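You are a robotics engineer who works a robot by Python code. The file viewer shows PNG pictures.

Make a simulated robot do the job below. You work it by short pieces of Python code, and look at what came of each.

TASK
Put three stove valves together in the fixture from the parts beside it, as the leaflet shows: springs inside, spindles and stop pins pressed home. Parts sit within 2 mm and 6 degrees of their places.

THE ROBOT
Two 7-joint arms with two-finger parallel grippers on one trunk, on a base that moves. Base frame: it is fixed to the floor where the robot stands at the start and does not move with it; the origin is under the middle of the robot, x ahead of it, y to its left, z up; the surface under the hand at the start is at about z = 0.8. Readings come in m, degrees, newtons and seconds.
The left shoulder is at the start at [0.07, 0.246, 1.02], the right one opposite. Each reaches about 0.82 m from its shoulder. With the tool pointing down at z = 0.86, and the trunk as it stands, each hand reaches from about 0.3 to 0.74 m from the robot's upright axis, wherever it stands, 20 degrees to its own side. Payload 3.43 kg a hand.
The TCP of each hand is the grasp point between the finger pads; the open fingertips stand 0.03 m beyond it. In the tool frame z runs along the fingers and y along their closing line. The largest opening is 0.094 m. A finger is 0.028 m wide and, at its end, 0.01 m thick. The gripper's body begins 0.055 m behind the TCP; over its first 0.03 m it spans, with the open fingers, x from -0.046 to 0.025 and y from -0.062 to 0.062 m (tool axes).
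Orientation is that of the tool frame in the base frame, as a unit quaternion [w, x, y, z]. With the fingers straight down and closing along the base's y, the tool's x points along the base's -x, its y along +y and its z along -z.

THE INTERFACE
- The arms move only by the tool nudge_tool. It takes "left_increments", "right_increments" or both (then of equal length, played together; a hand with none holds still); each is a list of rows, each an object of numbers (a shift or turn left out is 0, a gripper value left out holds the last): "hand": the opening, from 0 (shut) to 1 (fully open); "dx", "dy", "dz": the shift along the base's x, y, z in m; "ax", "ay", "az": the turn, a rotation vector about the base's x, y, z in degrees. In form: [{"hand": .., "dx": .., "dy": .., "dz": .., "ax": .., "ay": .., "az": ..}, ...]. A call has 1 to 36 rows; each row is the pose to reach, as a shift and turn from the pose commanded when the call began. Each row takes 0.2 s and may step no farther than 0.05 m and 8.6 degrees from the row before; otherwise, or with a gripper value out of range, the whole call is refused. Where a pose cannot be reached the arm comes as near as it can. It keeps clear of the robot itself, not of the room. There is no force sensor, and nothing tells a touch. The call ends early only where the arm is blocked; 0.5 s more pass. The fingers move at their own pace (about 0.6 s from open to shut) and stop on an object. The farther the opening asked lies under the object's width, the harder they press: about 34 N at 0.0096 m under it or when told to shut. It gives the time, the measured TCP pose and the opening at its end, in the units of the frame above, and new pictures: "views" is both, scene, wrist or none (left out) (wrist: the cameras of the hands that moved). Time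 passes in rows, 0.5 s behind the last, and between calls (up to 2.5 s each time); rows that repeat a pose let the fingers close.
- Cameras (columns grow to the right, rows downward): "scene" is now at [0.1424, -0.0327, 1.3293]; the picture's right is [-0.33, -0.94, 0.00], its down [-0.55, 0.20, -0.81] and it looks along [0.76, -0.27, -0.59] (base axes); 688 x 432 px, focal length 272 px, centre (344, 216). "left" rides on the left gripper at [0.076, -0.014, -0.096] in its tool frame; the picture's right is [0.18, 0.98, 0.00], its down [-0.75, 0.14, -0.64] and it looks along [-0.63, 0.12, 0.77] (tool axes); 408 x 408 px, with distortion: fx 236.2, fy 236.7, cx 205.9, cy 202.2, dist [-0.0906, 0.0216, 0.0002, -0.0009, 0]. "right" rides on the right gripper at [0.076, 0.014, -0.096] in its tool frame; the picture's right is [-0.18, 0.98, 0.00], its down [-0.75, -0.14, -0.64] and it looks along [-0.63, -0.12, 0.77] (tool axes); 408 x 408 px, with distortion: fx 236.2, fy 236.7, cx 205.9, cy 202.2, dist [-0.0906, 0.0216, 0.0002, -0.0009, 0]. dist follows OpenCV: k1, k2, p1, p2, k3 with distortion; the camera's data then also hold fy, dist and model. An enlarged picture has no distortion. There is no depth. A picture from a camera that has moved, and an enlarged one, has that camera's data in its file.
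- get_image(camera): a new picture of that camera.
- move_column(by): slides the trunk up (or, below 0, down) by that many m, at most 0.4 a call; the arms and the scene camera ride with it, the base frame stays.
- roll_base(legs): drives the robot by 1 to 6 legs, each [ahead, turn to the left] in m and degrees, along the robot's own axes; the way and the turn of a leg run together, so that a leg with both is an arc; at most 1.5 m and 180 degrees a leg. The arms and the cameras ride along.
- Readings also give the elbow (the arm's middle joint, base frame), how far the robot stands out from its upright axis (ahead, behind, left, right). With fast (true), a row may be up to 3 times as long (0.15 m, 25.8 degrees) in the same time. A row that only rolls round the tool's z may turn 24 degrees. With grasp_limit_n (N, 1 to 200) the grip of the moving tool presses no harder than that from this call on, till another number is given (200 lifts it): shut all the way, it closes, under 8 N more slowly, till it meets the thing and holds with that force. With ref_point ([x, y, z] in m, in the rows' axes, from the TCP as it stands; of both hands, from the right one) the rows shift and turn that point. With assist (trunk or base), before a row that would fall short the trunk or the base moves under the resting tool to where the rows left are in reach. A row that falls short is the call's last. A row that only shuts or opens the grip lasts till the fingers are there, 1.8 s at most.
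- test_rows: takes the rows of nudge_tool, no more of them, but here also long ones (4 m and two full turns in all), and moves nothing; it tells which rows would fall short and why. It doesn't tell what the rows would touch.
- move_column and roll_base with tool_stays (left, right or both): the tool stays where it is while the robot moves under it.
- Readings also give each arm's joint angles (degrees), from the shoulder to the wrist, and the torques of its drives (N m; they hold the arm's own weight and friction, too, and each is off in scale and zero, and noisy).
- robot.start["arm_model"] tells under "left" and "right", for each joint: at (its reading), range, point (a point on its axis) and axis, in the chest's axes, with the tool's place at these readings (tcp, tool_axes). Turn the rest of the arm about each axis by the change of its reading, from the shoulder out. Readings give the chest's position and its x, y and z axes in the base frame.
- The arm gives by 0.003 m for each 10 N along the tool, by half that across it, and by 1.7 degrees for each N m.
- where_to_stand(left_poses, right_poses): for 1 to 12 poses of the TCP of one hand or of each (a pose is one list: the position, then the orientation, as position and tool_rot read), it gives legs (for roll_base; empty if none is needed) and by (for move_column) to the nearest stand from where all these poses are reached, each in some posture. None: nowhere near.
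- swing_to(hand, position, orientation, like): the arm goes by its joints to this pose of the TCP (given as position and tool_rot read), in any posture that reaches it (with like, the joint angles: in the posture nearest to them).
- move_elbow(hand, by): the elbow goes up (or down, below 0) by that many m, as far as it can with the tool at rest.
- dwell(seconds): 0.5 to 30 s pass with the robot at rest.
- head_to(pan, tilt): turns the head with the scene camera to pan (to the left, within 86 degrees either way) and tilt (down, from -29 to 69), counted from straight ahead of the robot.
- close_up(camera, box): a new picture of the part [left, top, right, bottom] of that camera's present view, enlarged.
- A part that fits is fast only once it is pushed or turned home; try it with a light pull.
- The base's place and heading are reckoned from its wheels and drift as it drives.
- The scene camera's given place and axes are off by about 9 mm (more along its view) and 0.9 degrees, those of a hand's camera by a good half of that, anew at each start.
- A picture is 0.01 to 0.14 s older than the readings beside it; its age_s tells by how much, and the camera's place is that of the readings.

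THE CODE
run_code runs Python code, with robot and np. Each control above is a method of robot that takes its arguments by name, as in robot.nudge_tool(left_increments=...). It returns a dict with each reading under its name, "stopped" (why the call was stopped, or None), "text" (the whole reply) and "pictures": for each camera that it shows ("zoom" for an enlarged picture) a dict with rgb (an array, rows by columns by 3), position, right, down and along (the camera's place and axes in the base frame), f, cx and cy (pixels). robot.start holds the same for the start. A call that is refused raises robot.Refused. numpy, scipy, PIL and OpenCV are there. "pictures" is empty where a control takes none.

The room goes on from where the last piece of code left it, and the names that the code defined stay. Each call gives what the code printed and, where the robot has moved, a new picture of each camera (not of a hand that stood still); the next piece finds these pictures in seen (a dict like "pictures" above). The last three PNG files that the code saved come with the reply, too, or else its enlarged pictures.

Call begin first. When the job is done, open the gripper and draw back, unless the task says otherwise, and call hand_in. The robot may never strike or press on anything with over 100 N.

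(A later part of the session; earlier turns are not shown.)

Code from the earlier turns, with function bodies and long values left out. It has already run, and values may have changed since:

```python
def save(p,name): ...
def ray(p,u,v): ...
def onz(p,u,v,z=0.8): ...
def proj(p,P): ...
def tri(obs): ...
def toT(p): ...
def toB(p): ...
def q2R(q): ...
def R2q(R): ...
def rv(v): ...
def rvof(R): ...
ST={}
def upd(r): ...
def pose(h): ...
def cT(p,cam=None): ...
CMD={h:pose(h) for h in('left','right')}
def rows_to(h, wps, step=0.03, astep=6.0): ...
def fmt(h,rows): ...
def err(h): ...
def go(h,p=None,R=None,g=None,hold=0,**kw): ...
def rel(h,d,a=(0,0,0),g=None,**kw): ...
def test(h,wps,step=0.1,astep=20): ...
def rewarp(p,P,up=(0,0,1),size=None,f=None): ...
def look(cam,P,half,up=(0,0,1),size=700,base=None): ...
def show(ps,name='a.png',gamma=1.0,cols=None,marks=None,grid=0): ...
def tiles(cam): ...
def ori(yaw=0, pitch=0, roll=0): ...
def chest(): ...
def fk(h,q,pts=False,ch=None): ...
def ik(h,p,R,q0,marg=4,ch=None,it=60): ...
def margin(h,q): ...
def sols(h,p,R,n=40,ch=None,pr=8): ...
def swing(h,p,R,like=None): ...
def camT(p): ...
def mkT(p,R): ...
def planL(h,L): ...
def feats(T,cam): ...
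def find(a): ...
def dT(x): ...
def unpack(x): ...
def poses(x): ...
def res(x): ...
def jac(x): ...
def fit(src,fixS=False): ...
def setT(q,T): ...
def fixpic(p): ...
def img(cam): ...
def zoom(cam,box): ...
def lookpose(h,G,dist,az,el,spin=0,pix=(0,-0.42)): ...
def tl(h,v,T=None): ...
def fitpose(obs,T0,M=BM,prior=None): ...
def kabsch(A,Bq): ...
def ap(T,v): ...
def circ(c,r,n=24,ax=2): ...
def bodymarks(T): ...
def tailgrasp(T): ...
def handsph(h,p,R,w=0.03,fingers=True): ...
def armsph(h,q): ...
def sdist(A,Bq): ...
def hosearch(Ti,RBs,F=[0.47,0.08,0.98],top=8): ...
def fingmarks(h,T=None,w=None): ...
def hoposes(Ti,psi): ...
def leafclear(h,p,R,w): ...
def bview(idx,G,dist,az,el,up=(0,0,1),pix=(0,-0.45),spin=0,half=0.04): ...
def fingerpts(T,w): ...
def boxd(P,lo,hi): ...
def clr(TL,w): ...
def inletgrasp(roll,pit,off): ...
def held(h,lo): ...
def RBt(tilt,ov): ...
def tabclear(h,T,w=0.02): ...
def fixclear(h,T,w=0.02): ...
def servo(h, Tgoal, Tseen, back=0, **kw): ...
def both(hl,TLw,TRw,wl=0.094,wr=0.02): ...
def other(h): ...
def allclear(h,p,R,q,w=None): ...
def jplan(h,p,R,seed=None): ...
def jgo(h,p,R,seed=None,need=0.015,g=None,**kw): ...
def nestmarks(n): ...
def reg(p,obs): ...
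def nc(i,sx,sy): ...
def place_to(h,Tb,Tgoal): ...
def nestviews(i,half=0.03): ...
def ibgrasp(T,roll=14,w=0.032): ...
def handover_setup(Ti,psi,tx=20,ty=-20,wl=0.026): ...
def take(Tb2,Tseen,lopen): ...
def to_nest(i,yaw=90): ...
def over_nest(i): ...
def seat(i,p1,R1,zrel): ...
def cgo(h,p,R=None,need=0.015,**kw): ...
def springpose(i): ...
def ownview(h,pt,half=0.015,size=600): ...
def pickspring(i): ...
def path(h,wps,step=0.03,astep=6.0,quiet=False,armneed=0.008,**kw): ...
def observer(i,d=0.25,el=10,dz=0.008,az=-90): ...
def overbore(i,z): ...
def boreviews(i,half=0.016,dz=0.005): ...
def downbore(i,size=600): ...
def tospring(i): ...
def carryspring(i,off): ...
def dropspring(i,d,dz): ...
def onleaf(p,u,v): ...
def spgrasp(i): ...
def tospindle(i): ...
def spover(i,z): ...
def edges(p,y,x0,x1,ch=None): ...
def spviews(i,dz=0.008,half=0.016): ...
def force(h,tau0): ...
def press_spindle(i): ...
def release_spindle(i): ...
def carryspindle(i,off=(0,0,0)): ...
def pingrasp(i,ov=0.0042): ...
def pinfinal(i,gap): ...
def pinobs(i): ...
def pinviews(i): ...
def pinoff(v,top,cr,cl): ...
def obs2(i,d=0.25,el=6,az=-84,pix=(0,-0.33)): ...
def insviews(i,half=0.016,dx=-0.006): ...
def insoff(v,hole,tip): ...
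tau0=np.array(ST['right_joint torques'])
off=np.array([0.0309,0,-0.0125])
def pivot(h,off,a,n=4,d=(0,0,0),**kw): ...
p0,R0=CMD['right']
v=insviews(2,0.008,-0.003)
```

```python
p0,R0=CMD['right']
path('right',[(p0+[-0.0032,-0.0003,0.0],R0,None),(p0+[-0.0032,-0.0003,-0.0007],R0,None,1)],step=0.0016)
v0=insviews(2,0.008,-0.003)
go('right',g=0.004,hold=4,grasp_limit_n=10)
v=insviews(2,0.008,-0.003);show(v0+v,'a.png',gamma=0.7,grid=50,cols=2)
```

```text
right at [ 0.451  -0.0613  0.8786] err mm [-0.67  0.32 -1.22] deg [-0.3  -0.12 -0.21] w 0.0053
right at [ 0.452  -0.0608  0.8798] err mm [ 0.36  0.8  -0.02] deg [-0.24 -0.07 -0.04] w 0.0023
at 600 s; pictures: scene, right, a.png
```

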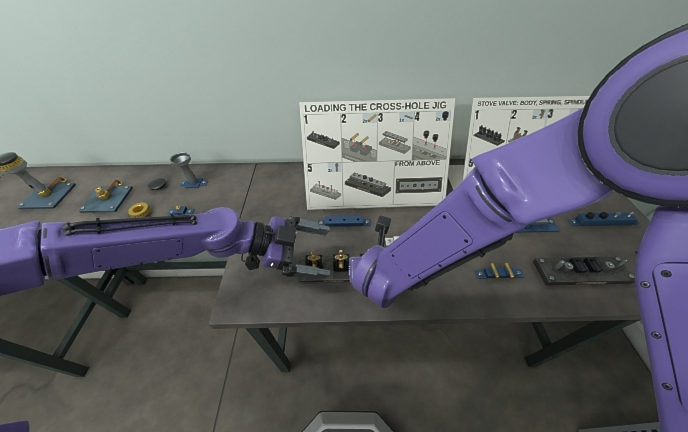

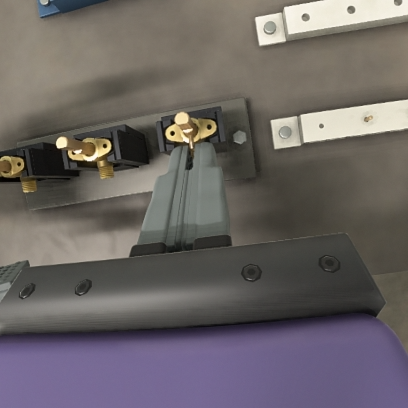

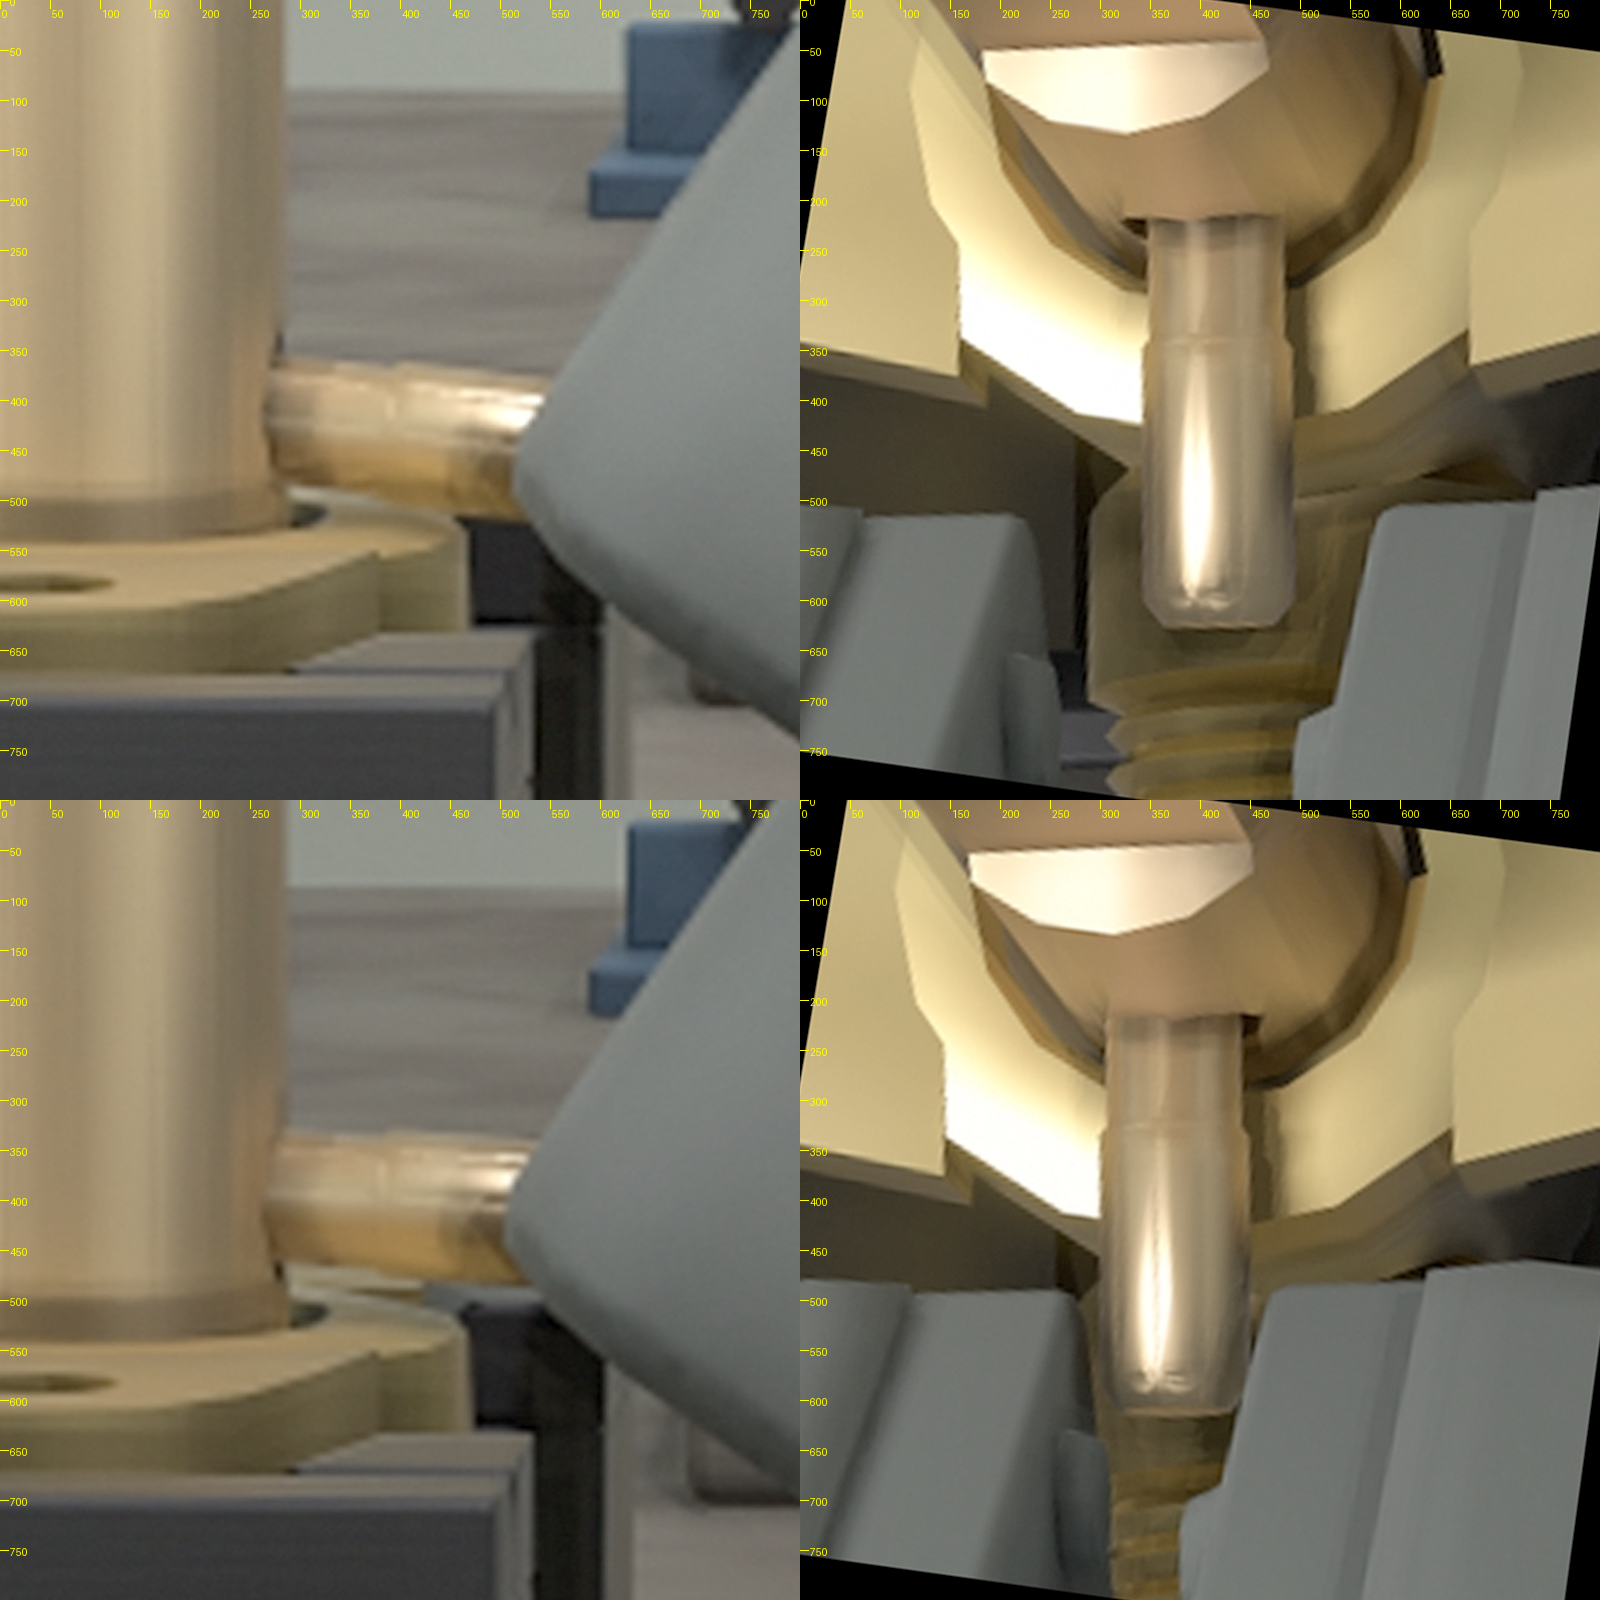

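```python
tau0=np.array(ST['right_joint torques'])
rel('right',[0.003,-0.0003,-0.0001],step=0.0005,hold=2)
print(force('right',tau0).round(1))
v=insviews(2,0.008,-0.003);show(v,'a.png',gamma=0.7,grid=50,cols=2)
```

```text
right at [ 0.4536 -0.062   0.8805] err mm [-1.11 -0.09  0.78] deg [-0.24 -0.07 -0.04] w 0.0023
[-0.9  0.4 -1.1]
at 602 s; pictures: scene, a.png
```

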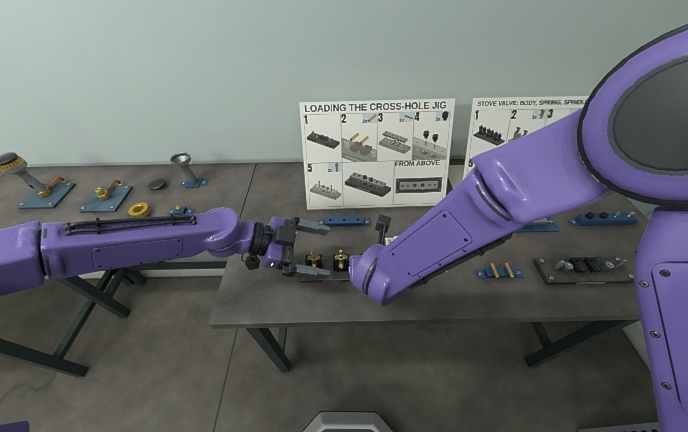

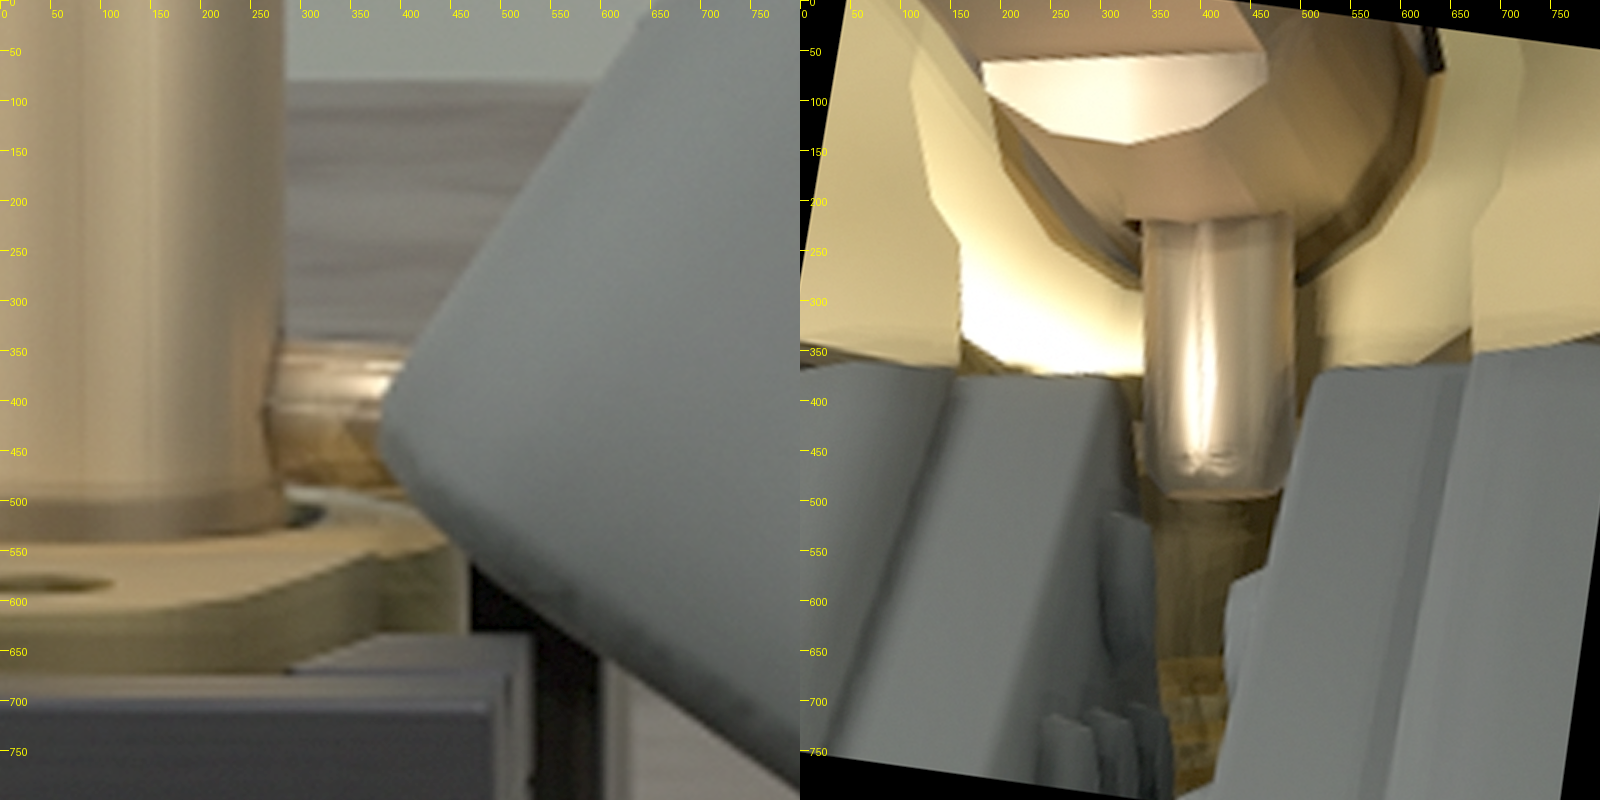

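```python
rel('right',[0.0012,0.0002,0.0006],step=0.0005,hold=2)
print(force('right',tau0).round(1))
v=insviews(2,0.008,-0.003);show(v,'a.png',gamma=0.7,grid=50,cols=2)
```

```text
right at [ 0.4541 -0.0619  0.881 ] err mm [-1.73 -0.19  0.68] deg [-0.24 -0.07 -0.04] w 0.0023
[-3.  -0.3  0.3]
at 603 s; pictures: scene, a.png
```

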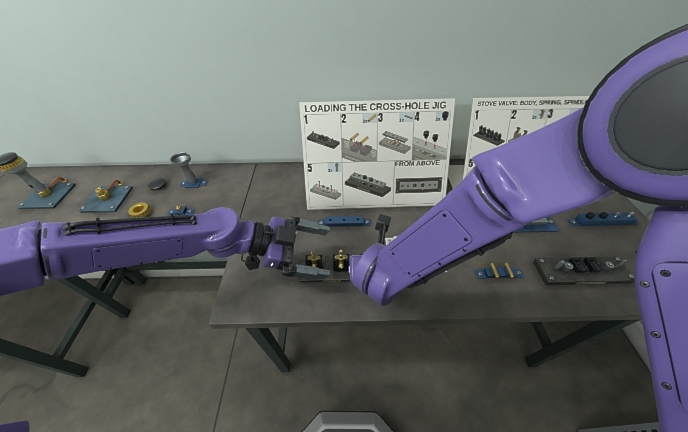

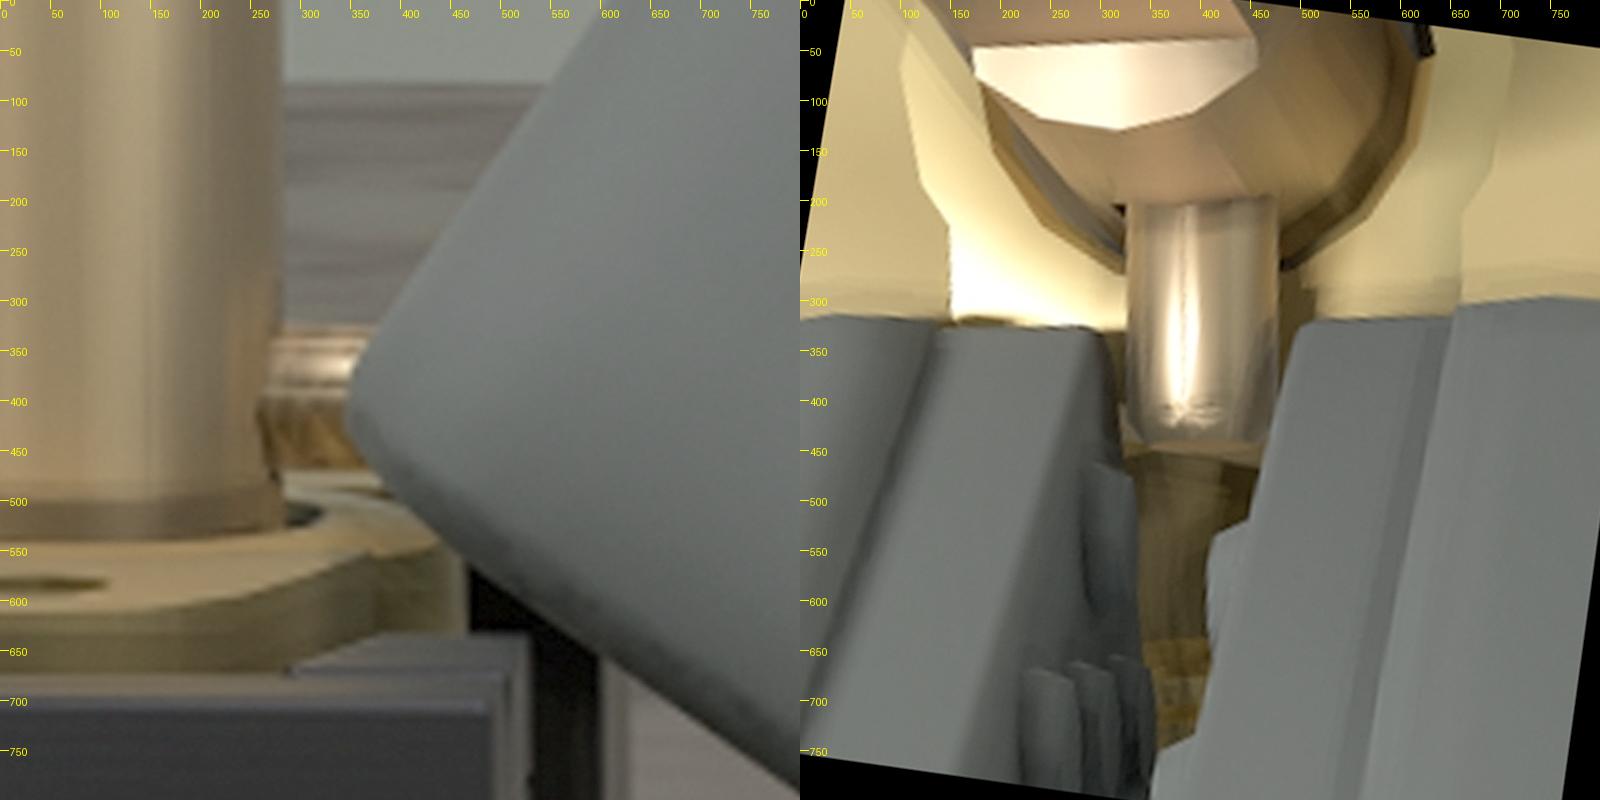

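```python
rel('right',[-0.0008,0,0.0],step=0.0005,hold=1)
go('right',g=0.045,hold=3)
rel('right',[-0.007,0,0.0],step=0.002)
rel('right',[0,0.0030,0.0],g=0.0,hold=4,grasp_limit_n=20)
v=insviews(2,0.008,-0.003);show(v,'a.png',gamma=0.7,grid=50,cols=2)
```

```text
right at [ 0.4544 -0.0625  0.8798] err mm [-0.62 -0.71 -0.52] deg [-0.24 -0.07 -0.04] w 0.0023
right at [ 0.4543 -0.0626  0.8796] err mm [-0.77 -0.84 -0.72] deg [ 0.01 -0.21  0.15] w 0.0064
right at [ 0.4482 -0.0615  0.8801] err mm [ 0.15  0.29 -0.22] deg [-0.17 -0.16 -0.13] w 0.0055
right at [ 0.447  -0.0584  0.8805] err mm [-1.1   0.29  0.18] deg [-0.1  -0.13  0.  ] w 0.0
at 608 s; pictures: scene, right, a.png
```

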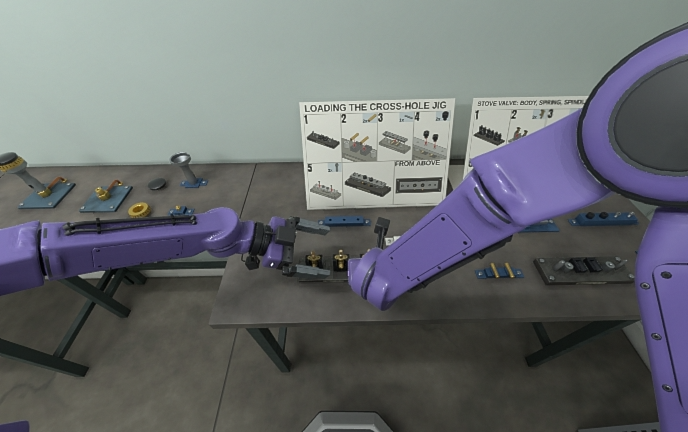

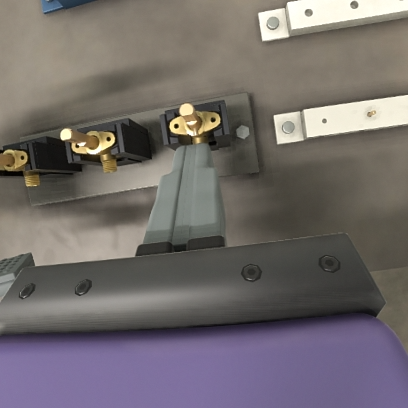

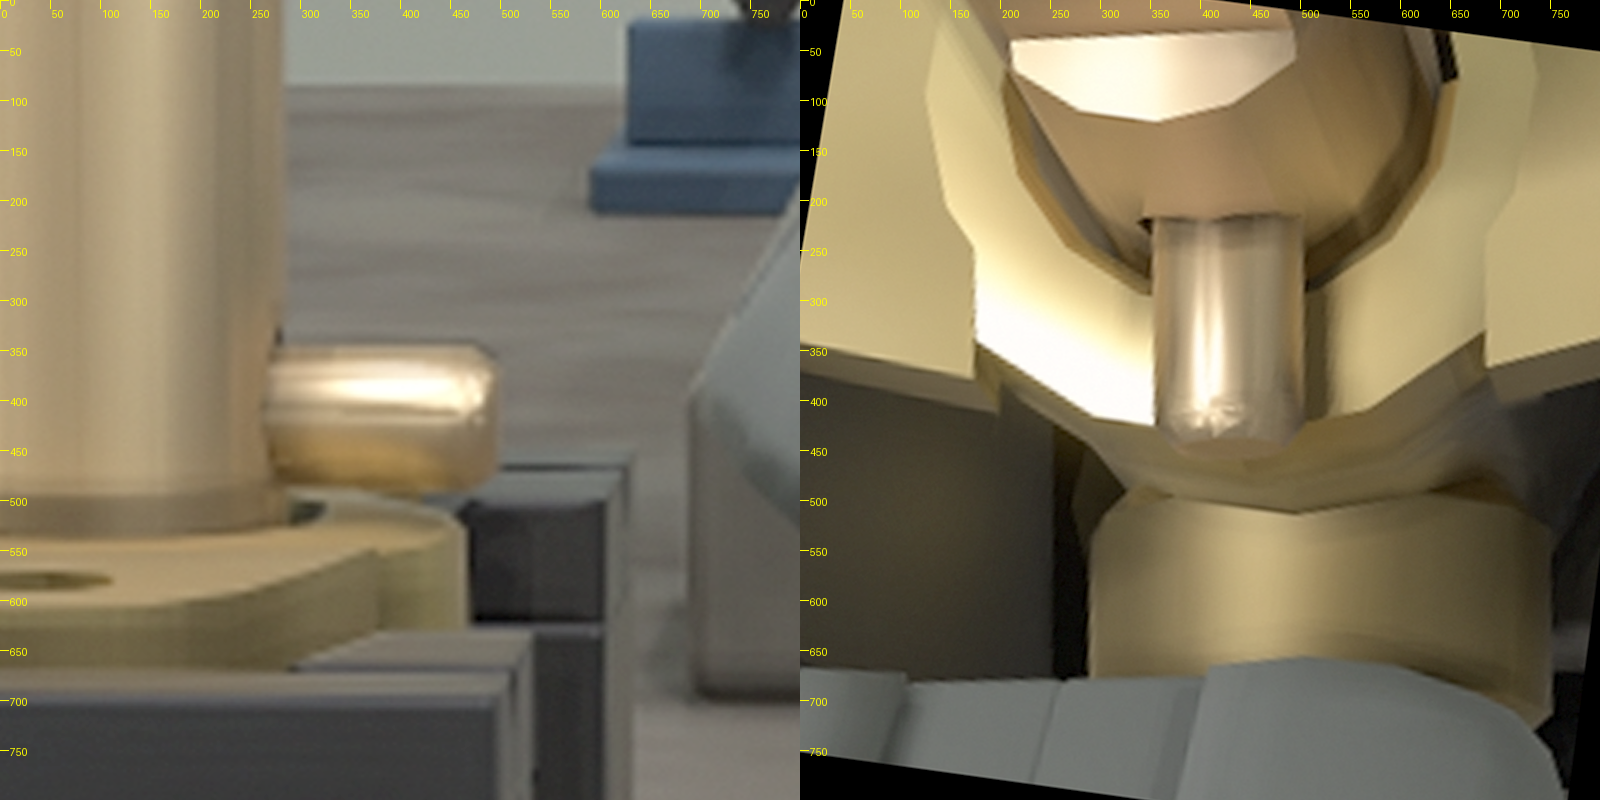

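```python
tau0=np.array(ST['right_joint torques'])
rel('right',[0.003,0.0008,0.0002],step=0.001,hold=1)
v0=insviews(2,0.008,-0.003);print(force('right',tau0).round(1))
rel('right',[0.0027,0,0],step=0.0005,hold=2)
print(force('right',tau0).round(1))
v=insviews(2,0.008,-0.003);show(v0+v,'a.png',gamma=0.7,grid=50,cols=2)
```

```text
right at [ 0.4508 -0.0587  0.8805] err mm [-0.22 -0.75 -0.02] deg [-0.1  -0.13  0.  ] w 0.0
[-0.2 -0.3  0.2]
right at [ 0.4515 -0.0589  0.881 ] err mm [-2.22 -0.94  0.48] deg [-0.1  -0.13  0.  ] w 0.0
[-0.4  0.6 -3.2]
at 610 s; pictures: scene, right, a.png
```

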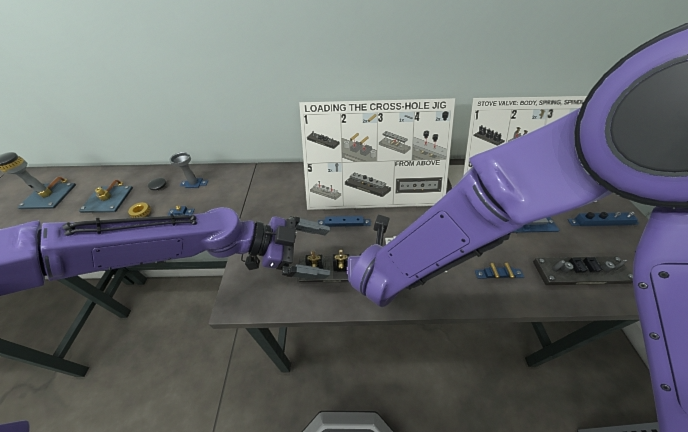

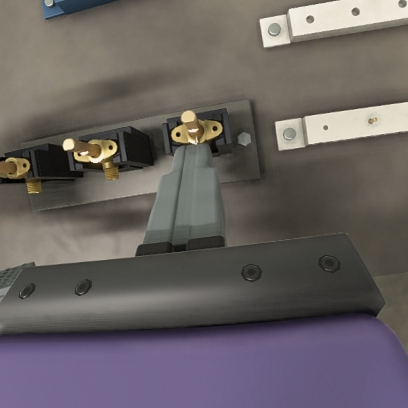

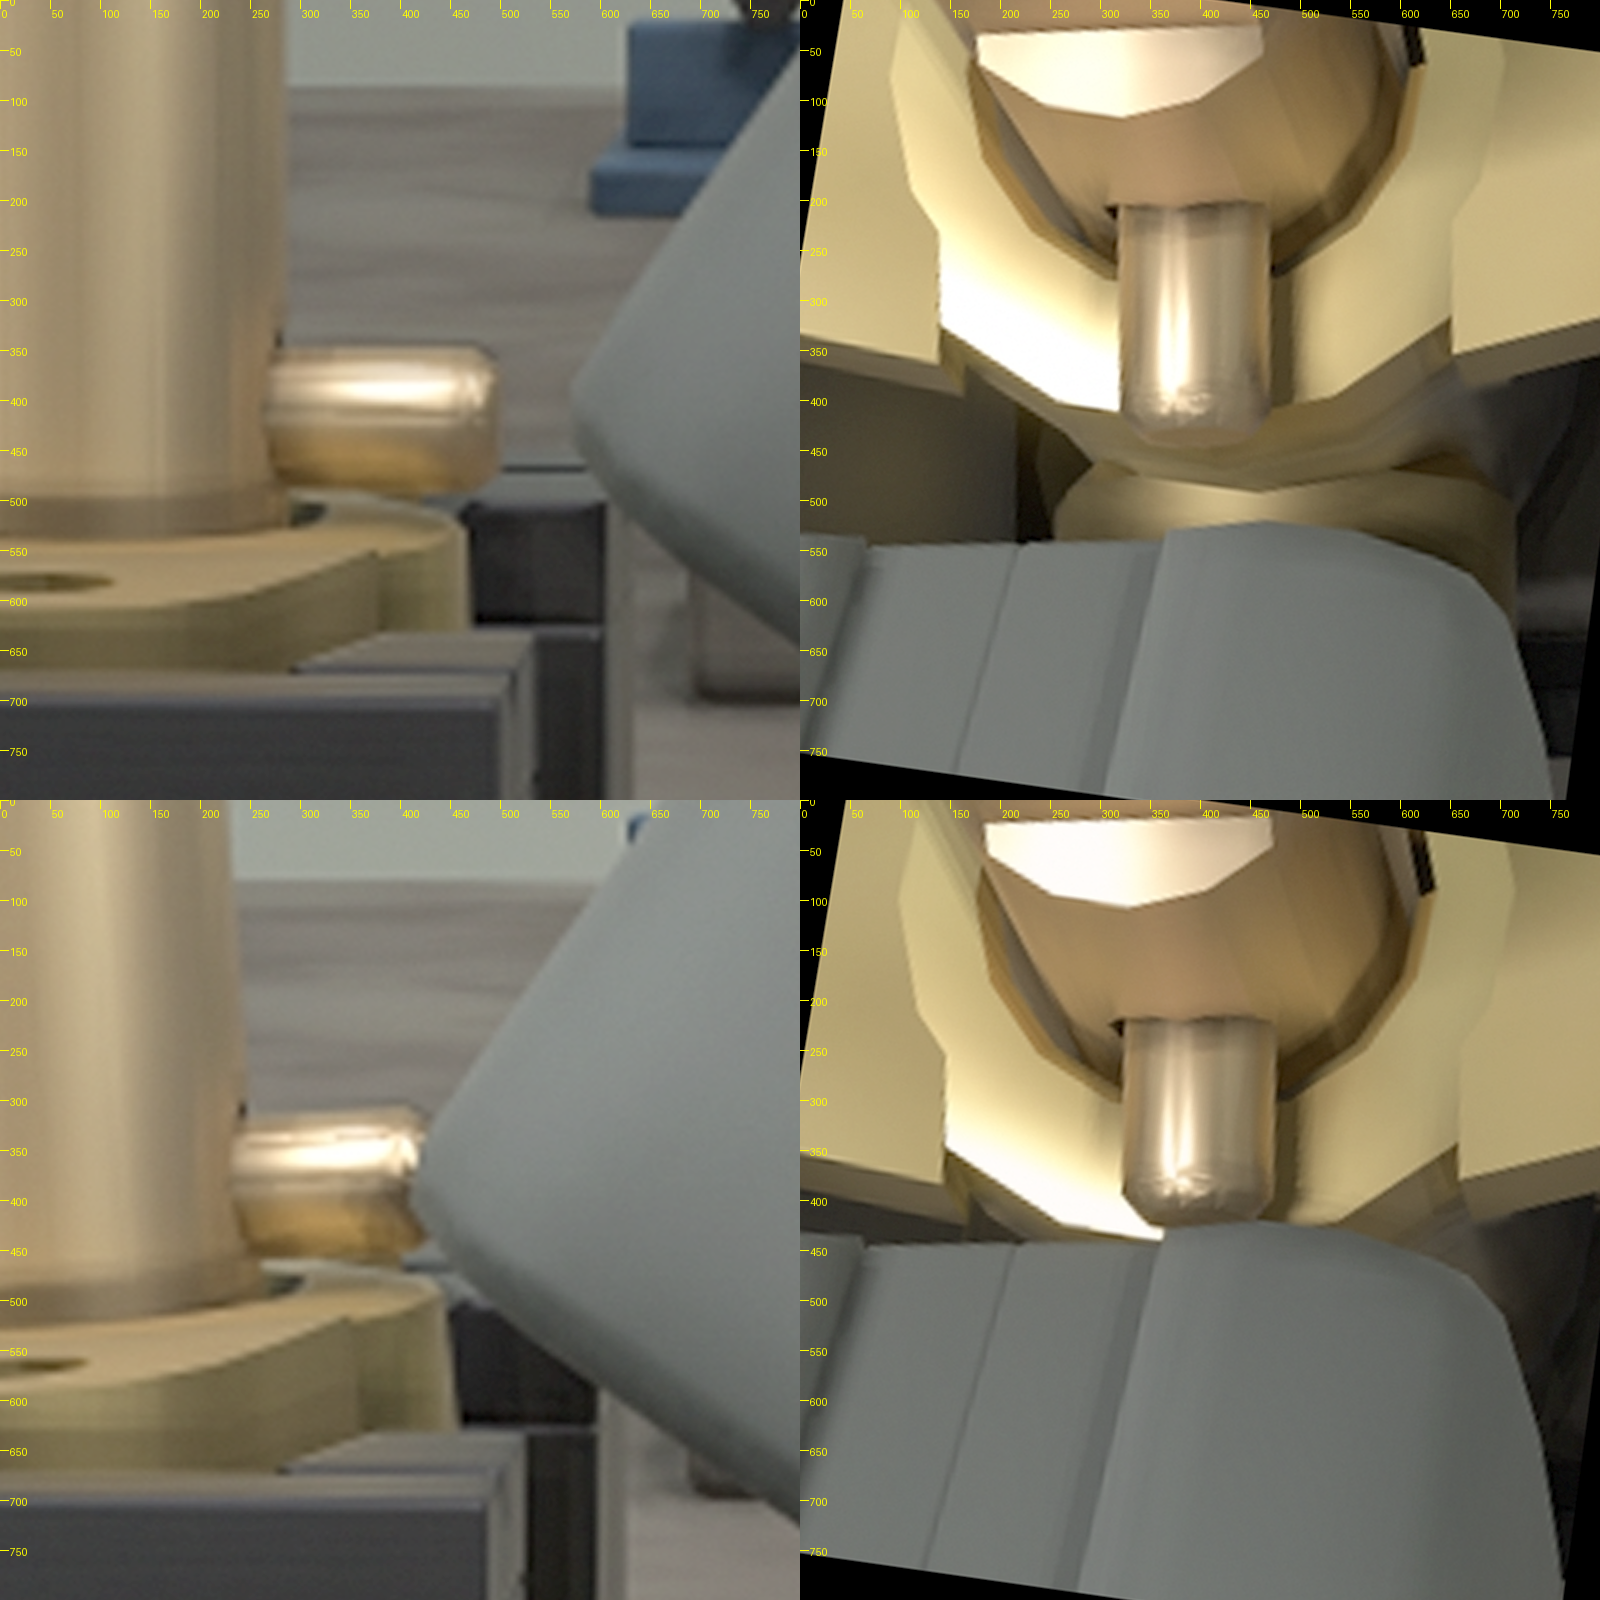

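```python
rel('right',[-0.005,0,0],step=0.0007,hold=2)
print(force('right',tau0).round(1))
v=insviews(2,0.008,-0.003);show(v,'a.png',gamma=0.7,grid=50,cols=2)
```

```text
right at [ 0.4489 -0.0581  0.8794] err mm [ 0.14 -0.16 -1.12] deg [-0.1  -0.13  0.  ] w 0.0
[ 0.9  0.5 -1.4]
at 612 s; pictures: scene, right, a.png
```

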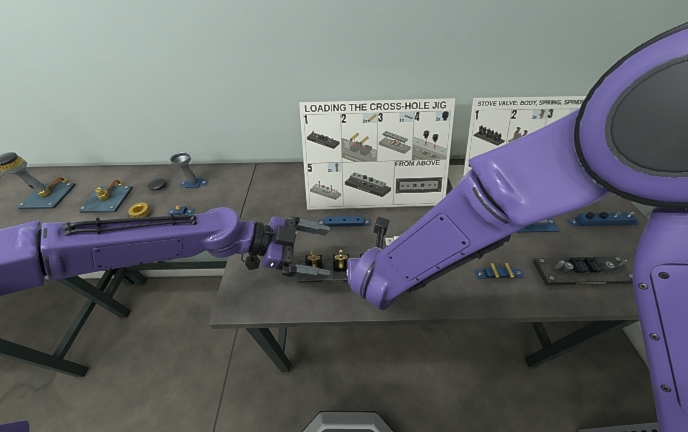

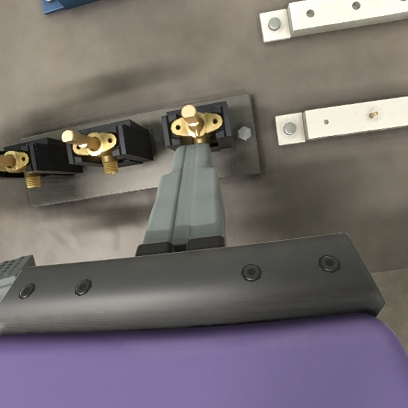

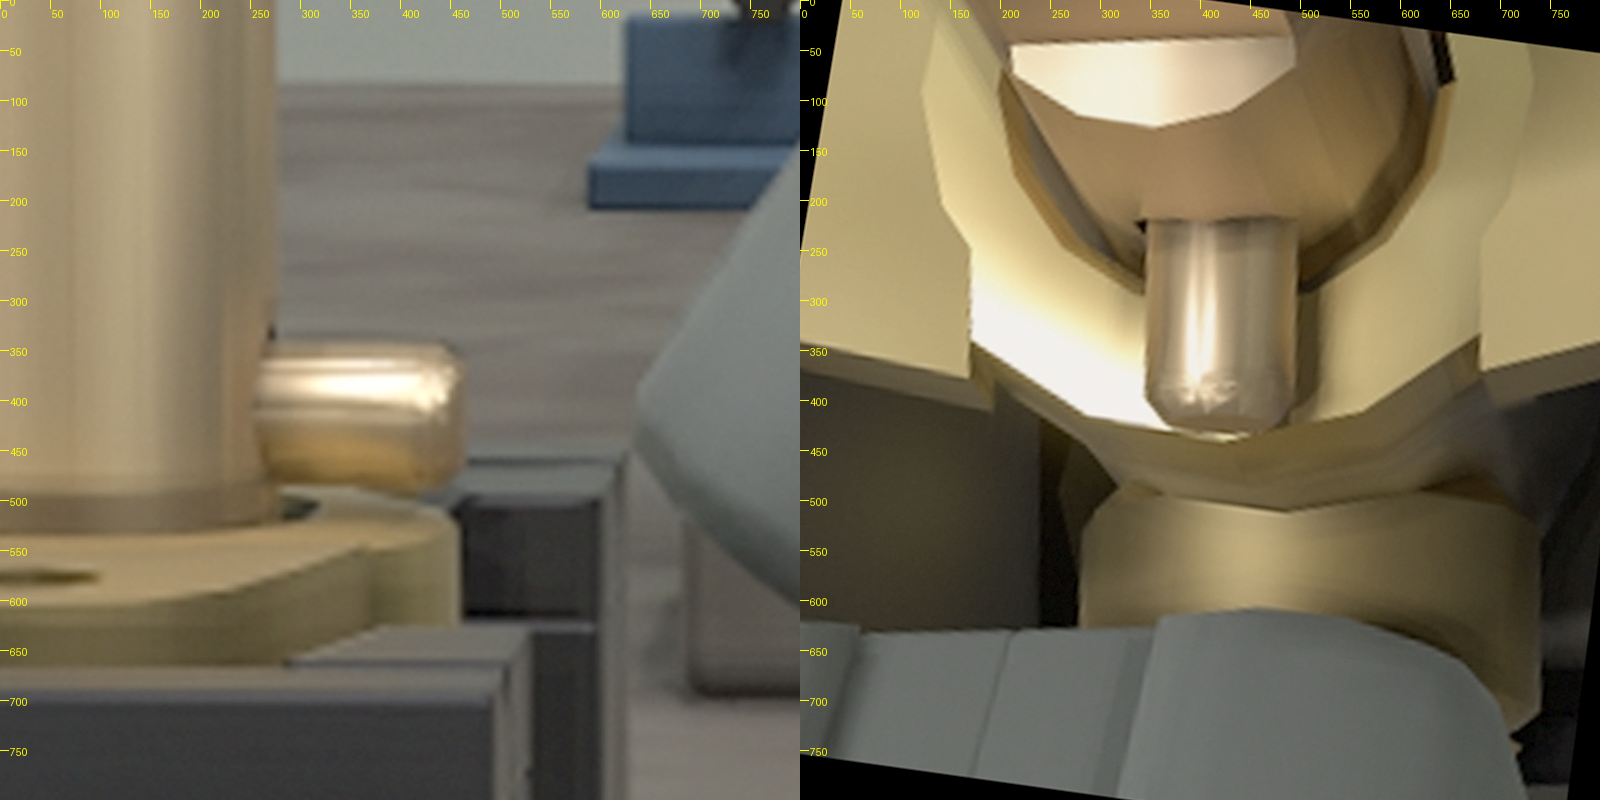

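```python
print(CMD['right'][0])
rel('right',[-0.001,-0.0036,0],g=0.045,hold=2)
pivot('right',np.array([0.0285,0,-0.0165]),[0,10,0],n=3)
rel('right',[0.004,0,0],step=0.001,hold=1)
v=insviews(2,0.008,-0.003);show(v,'a.png',gamma=0.7,grid=50,cols=2)
```

```text
[ 0.4488 -0.0579  0.8805]
right at [ 0.4467 -0.0615  0.8793] err mm [-1.11  0.07 -1.22] deg [-0.1  -0.13  0.  ] w 0.0041
right at [ 0.4509 -0.0635  0.8864] err mm [-0.18 -1.97  1.18] deg [0.02 0.16 0.05] w 0.0041
right at [ 0.4545 -0.0624  0.8849] err mm [-0.54 -0.85 -0.32] deg [ 0.1   0.04 -0.09] w 0.0041
at 616 s; pictures: scene, right, a.png
```

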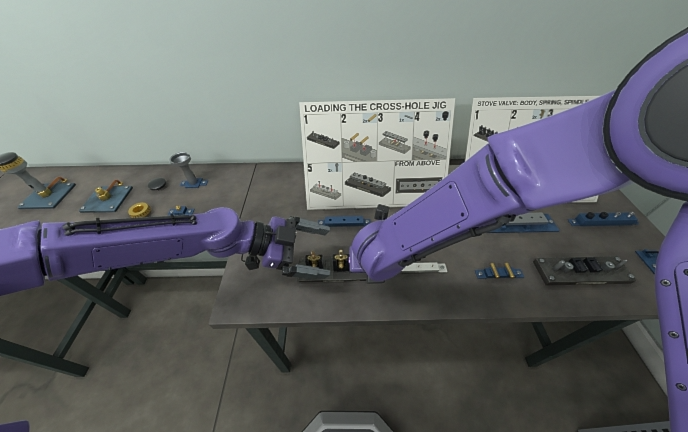

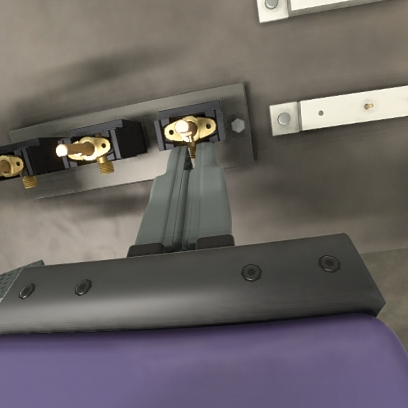

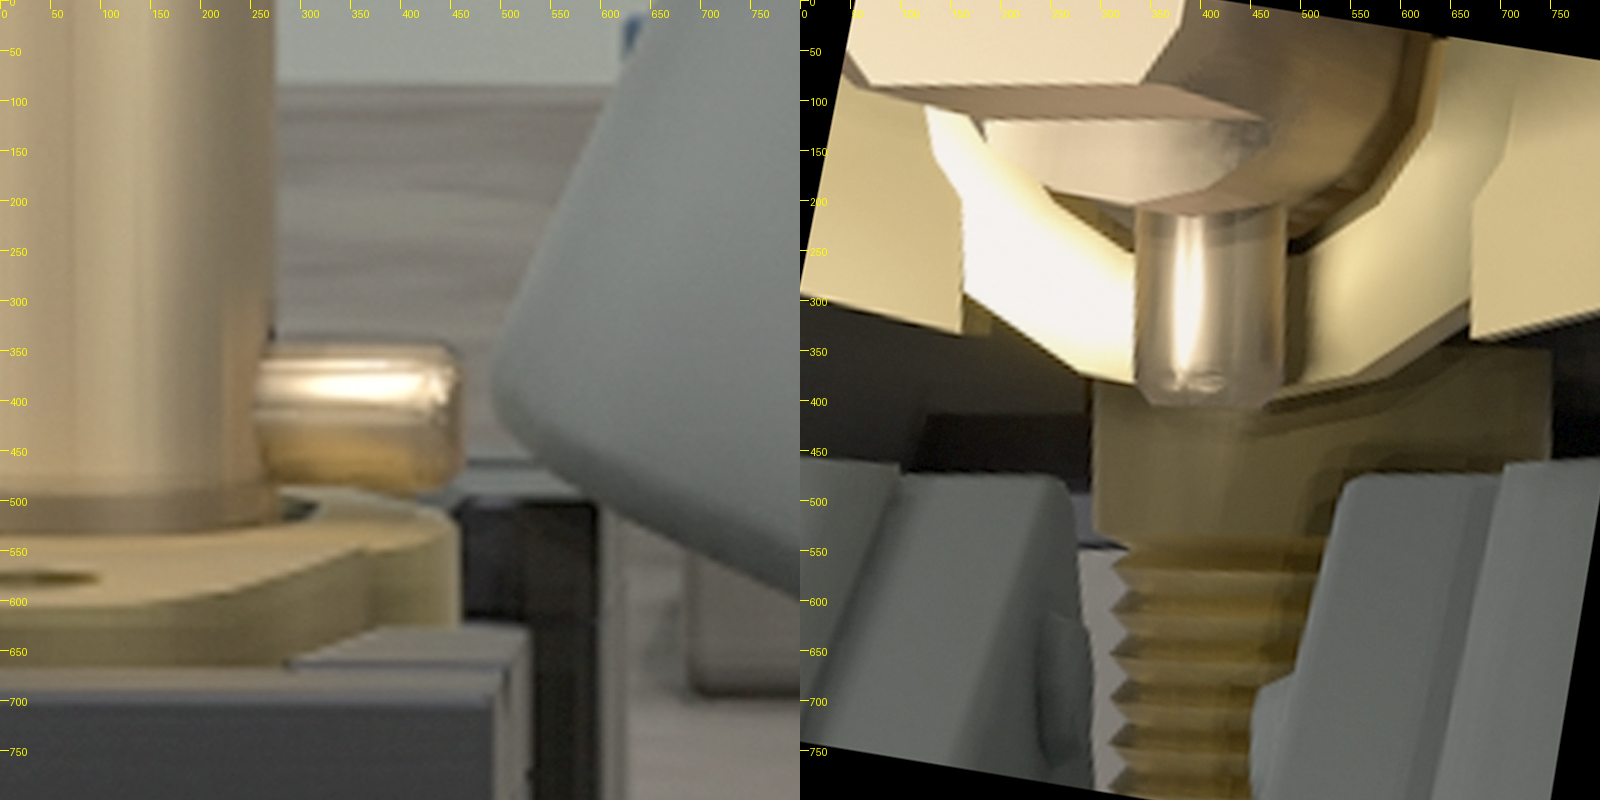

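```python
rel('right',[0.0040,0,-0.0001],step=0.001,hold=1)
go('right',g=0.004,hold=4,grasp_limit_n=10)
v0=insviews(2,0.008,-0.003);tau0=np.array(ST['right_joint torques'])
rel('right',[-0.0022,0,0],step=0.0006,hold=2)
print(force('right',tau0).round(1))
v=insviews(2,0.008,-0.003);show(v0+v,'a.png',gamma=0.7,grid=50,cols=2)
```

```text
right at [ 0.4587 -0.0622  0.8857] err mm [-0.34 -0.69  0.58] deg [ 0.1   0.04 -0.09] w 0.0041
right at [ 0.4587 -0.0625  0.8857] err mm [-0.37 -0.97  0.58] deg [ 0.1   0.04 -0.09] w 0.0028
right at [ 0.4558 -0.0631  0.8859] err mm [-1.05 -1.59  0.78] deg [ 0.1   0.04 -0.09] w 0.0028
[ 1.9  0.5 -1.8]
at 620 s; pictures: scene, a.png
```

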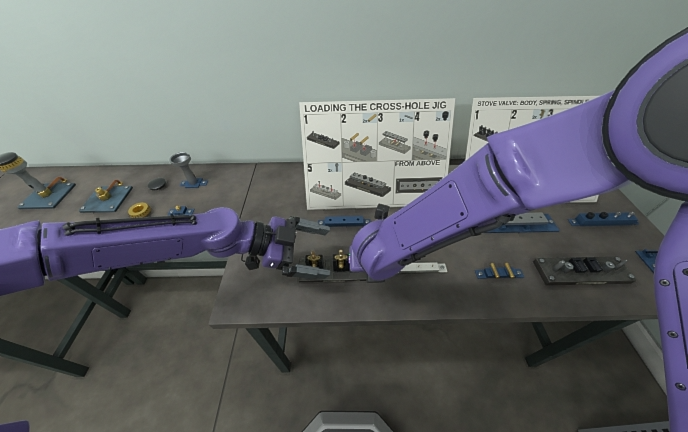

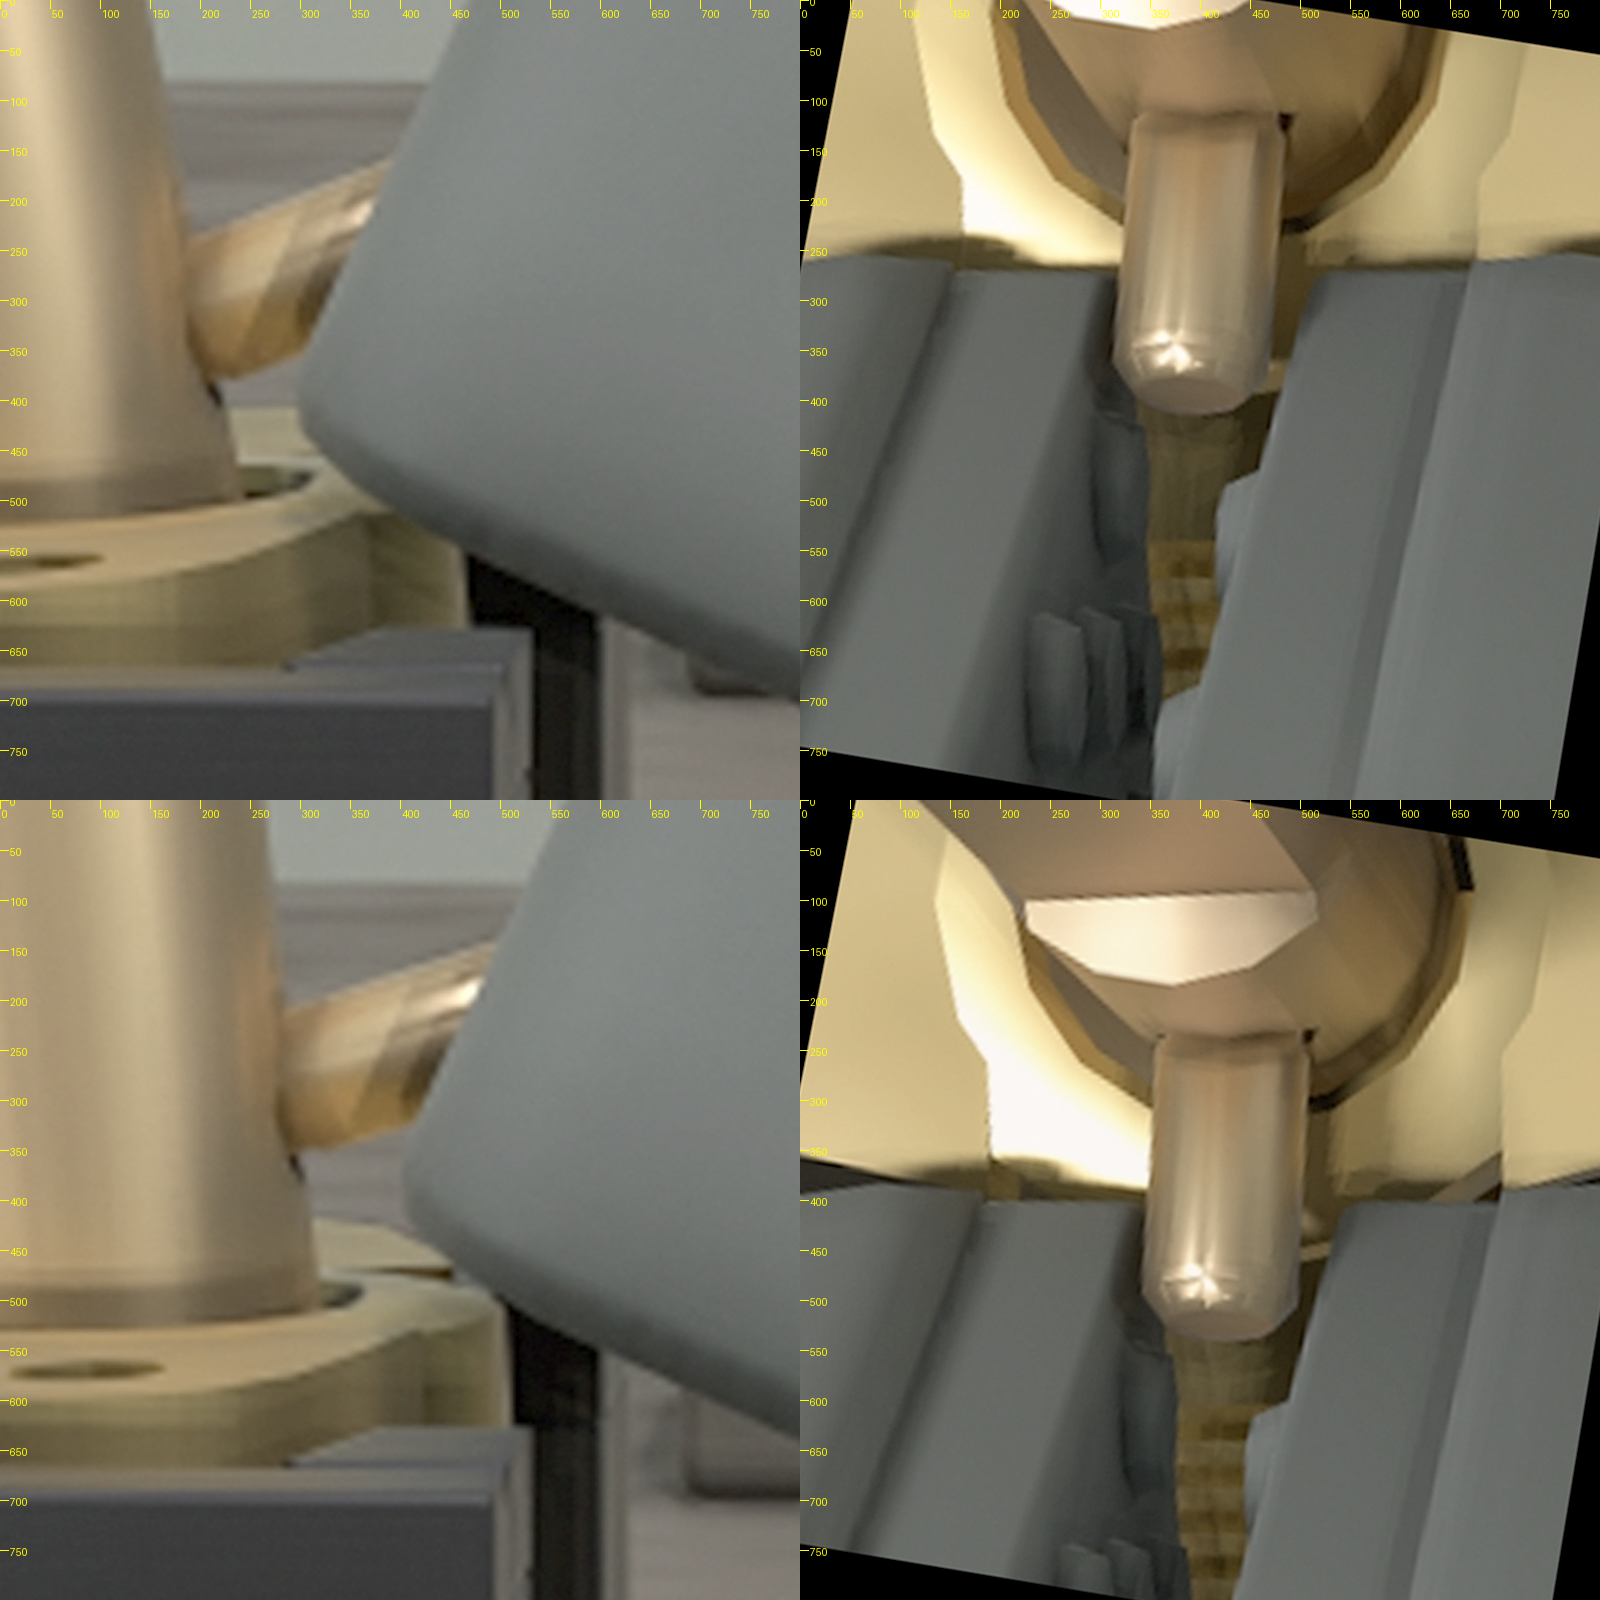

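```python
rel('right',[0.0008,0,-0.0005],step=0.0005,hold=1)
go('right',g=0.08,hold=4)
v0=insviews(2,0.008,-0.003)
rel('right',[-0.007,0,0.001],step=0.002,hold=2)
v=insviews(2,0.008,-0.003);show(v0+v,'a.png',gamma=0.7,grid=50,cols=2)
```

```text
right at [ 0.457  -0.0619  0.8847] err mm [-0.69 -0.34  0.08] deg [ 0.1   0.04 -0.09] w 0.0028
right at [ 0.4565 -0.0618  0.8844] err mm [-1.18 -0.23 -0.22] deg [ 0.1   0.04 -0.09] w 0.0084
right at [ 0.4499 -0.0613  0.8852] err mm [-0.74  0.23 -0.42] deg [ 0.1   0.04 -0.09] w 0.0084
at 623 s; pictures: scene, right, a.png
```

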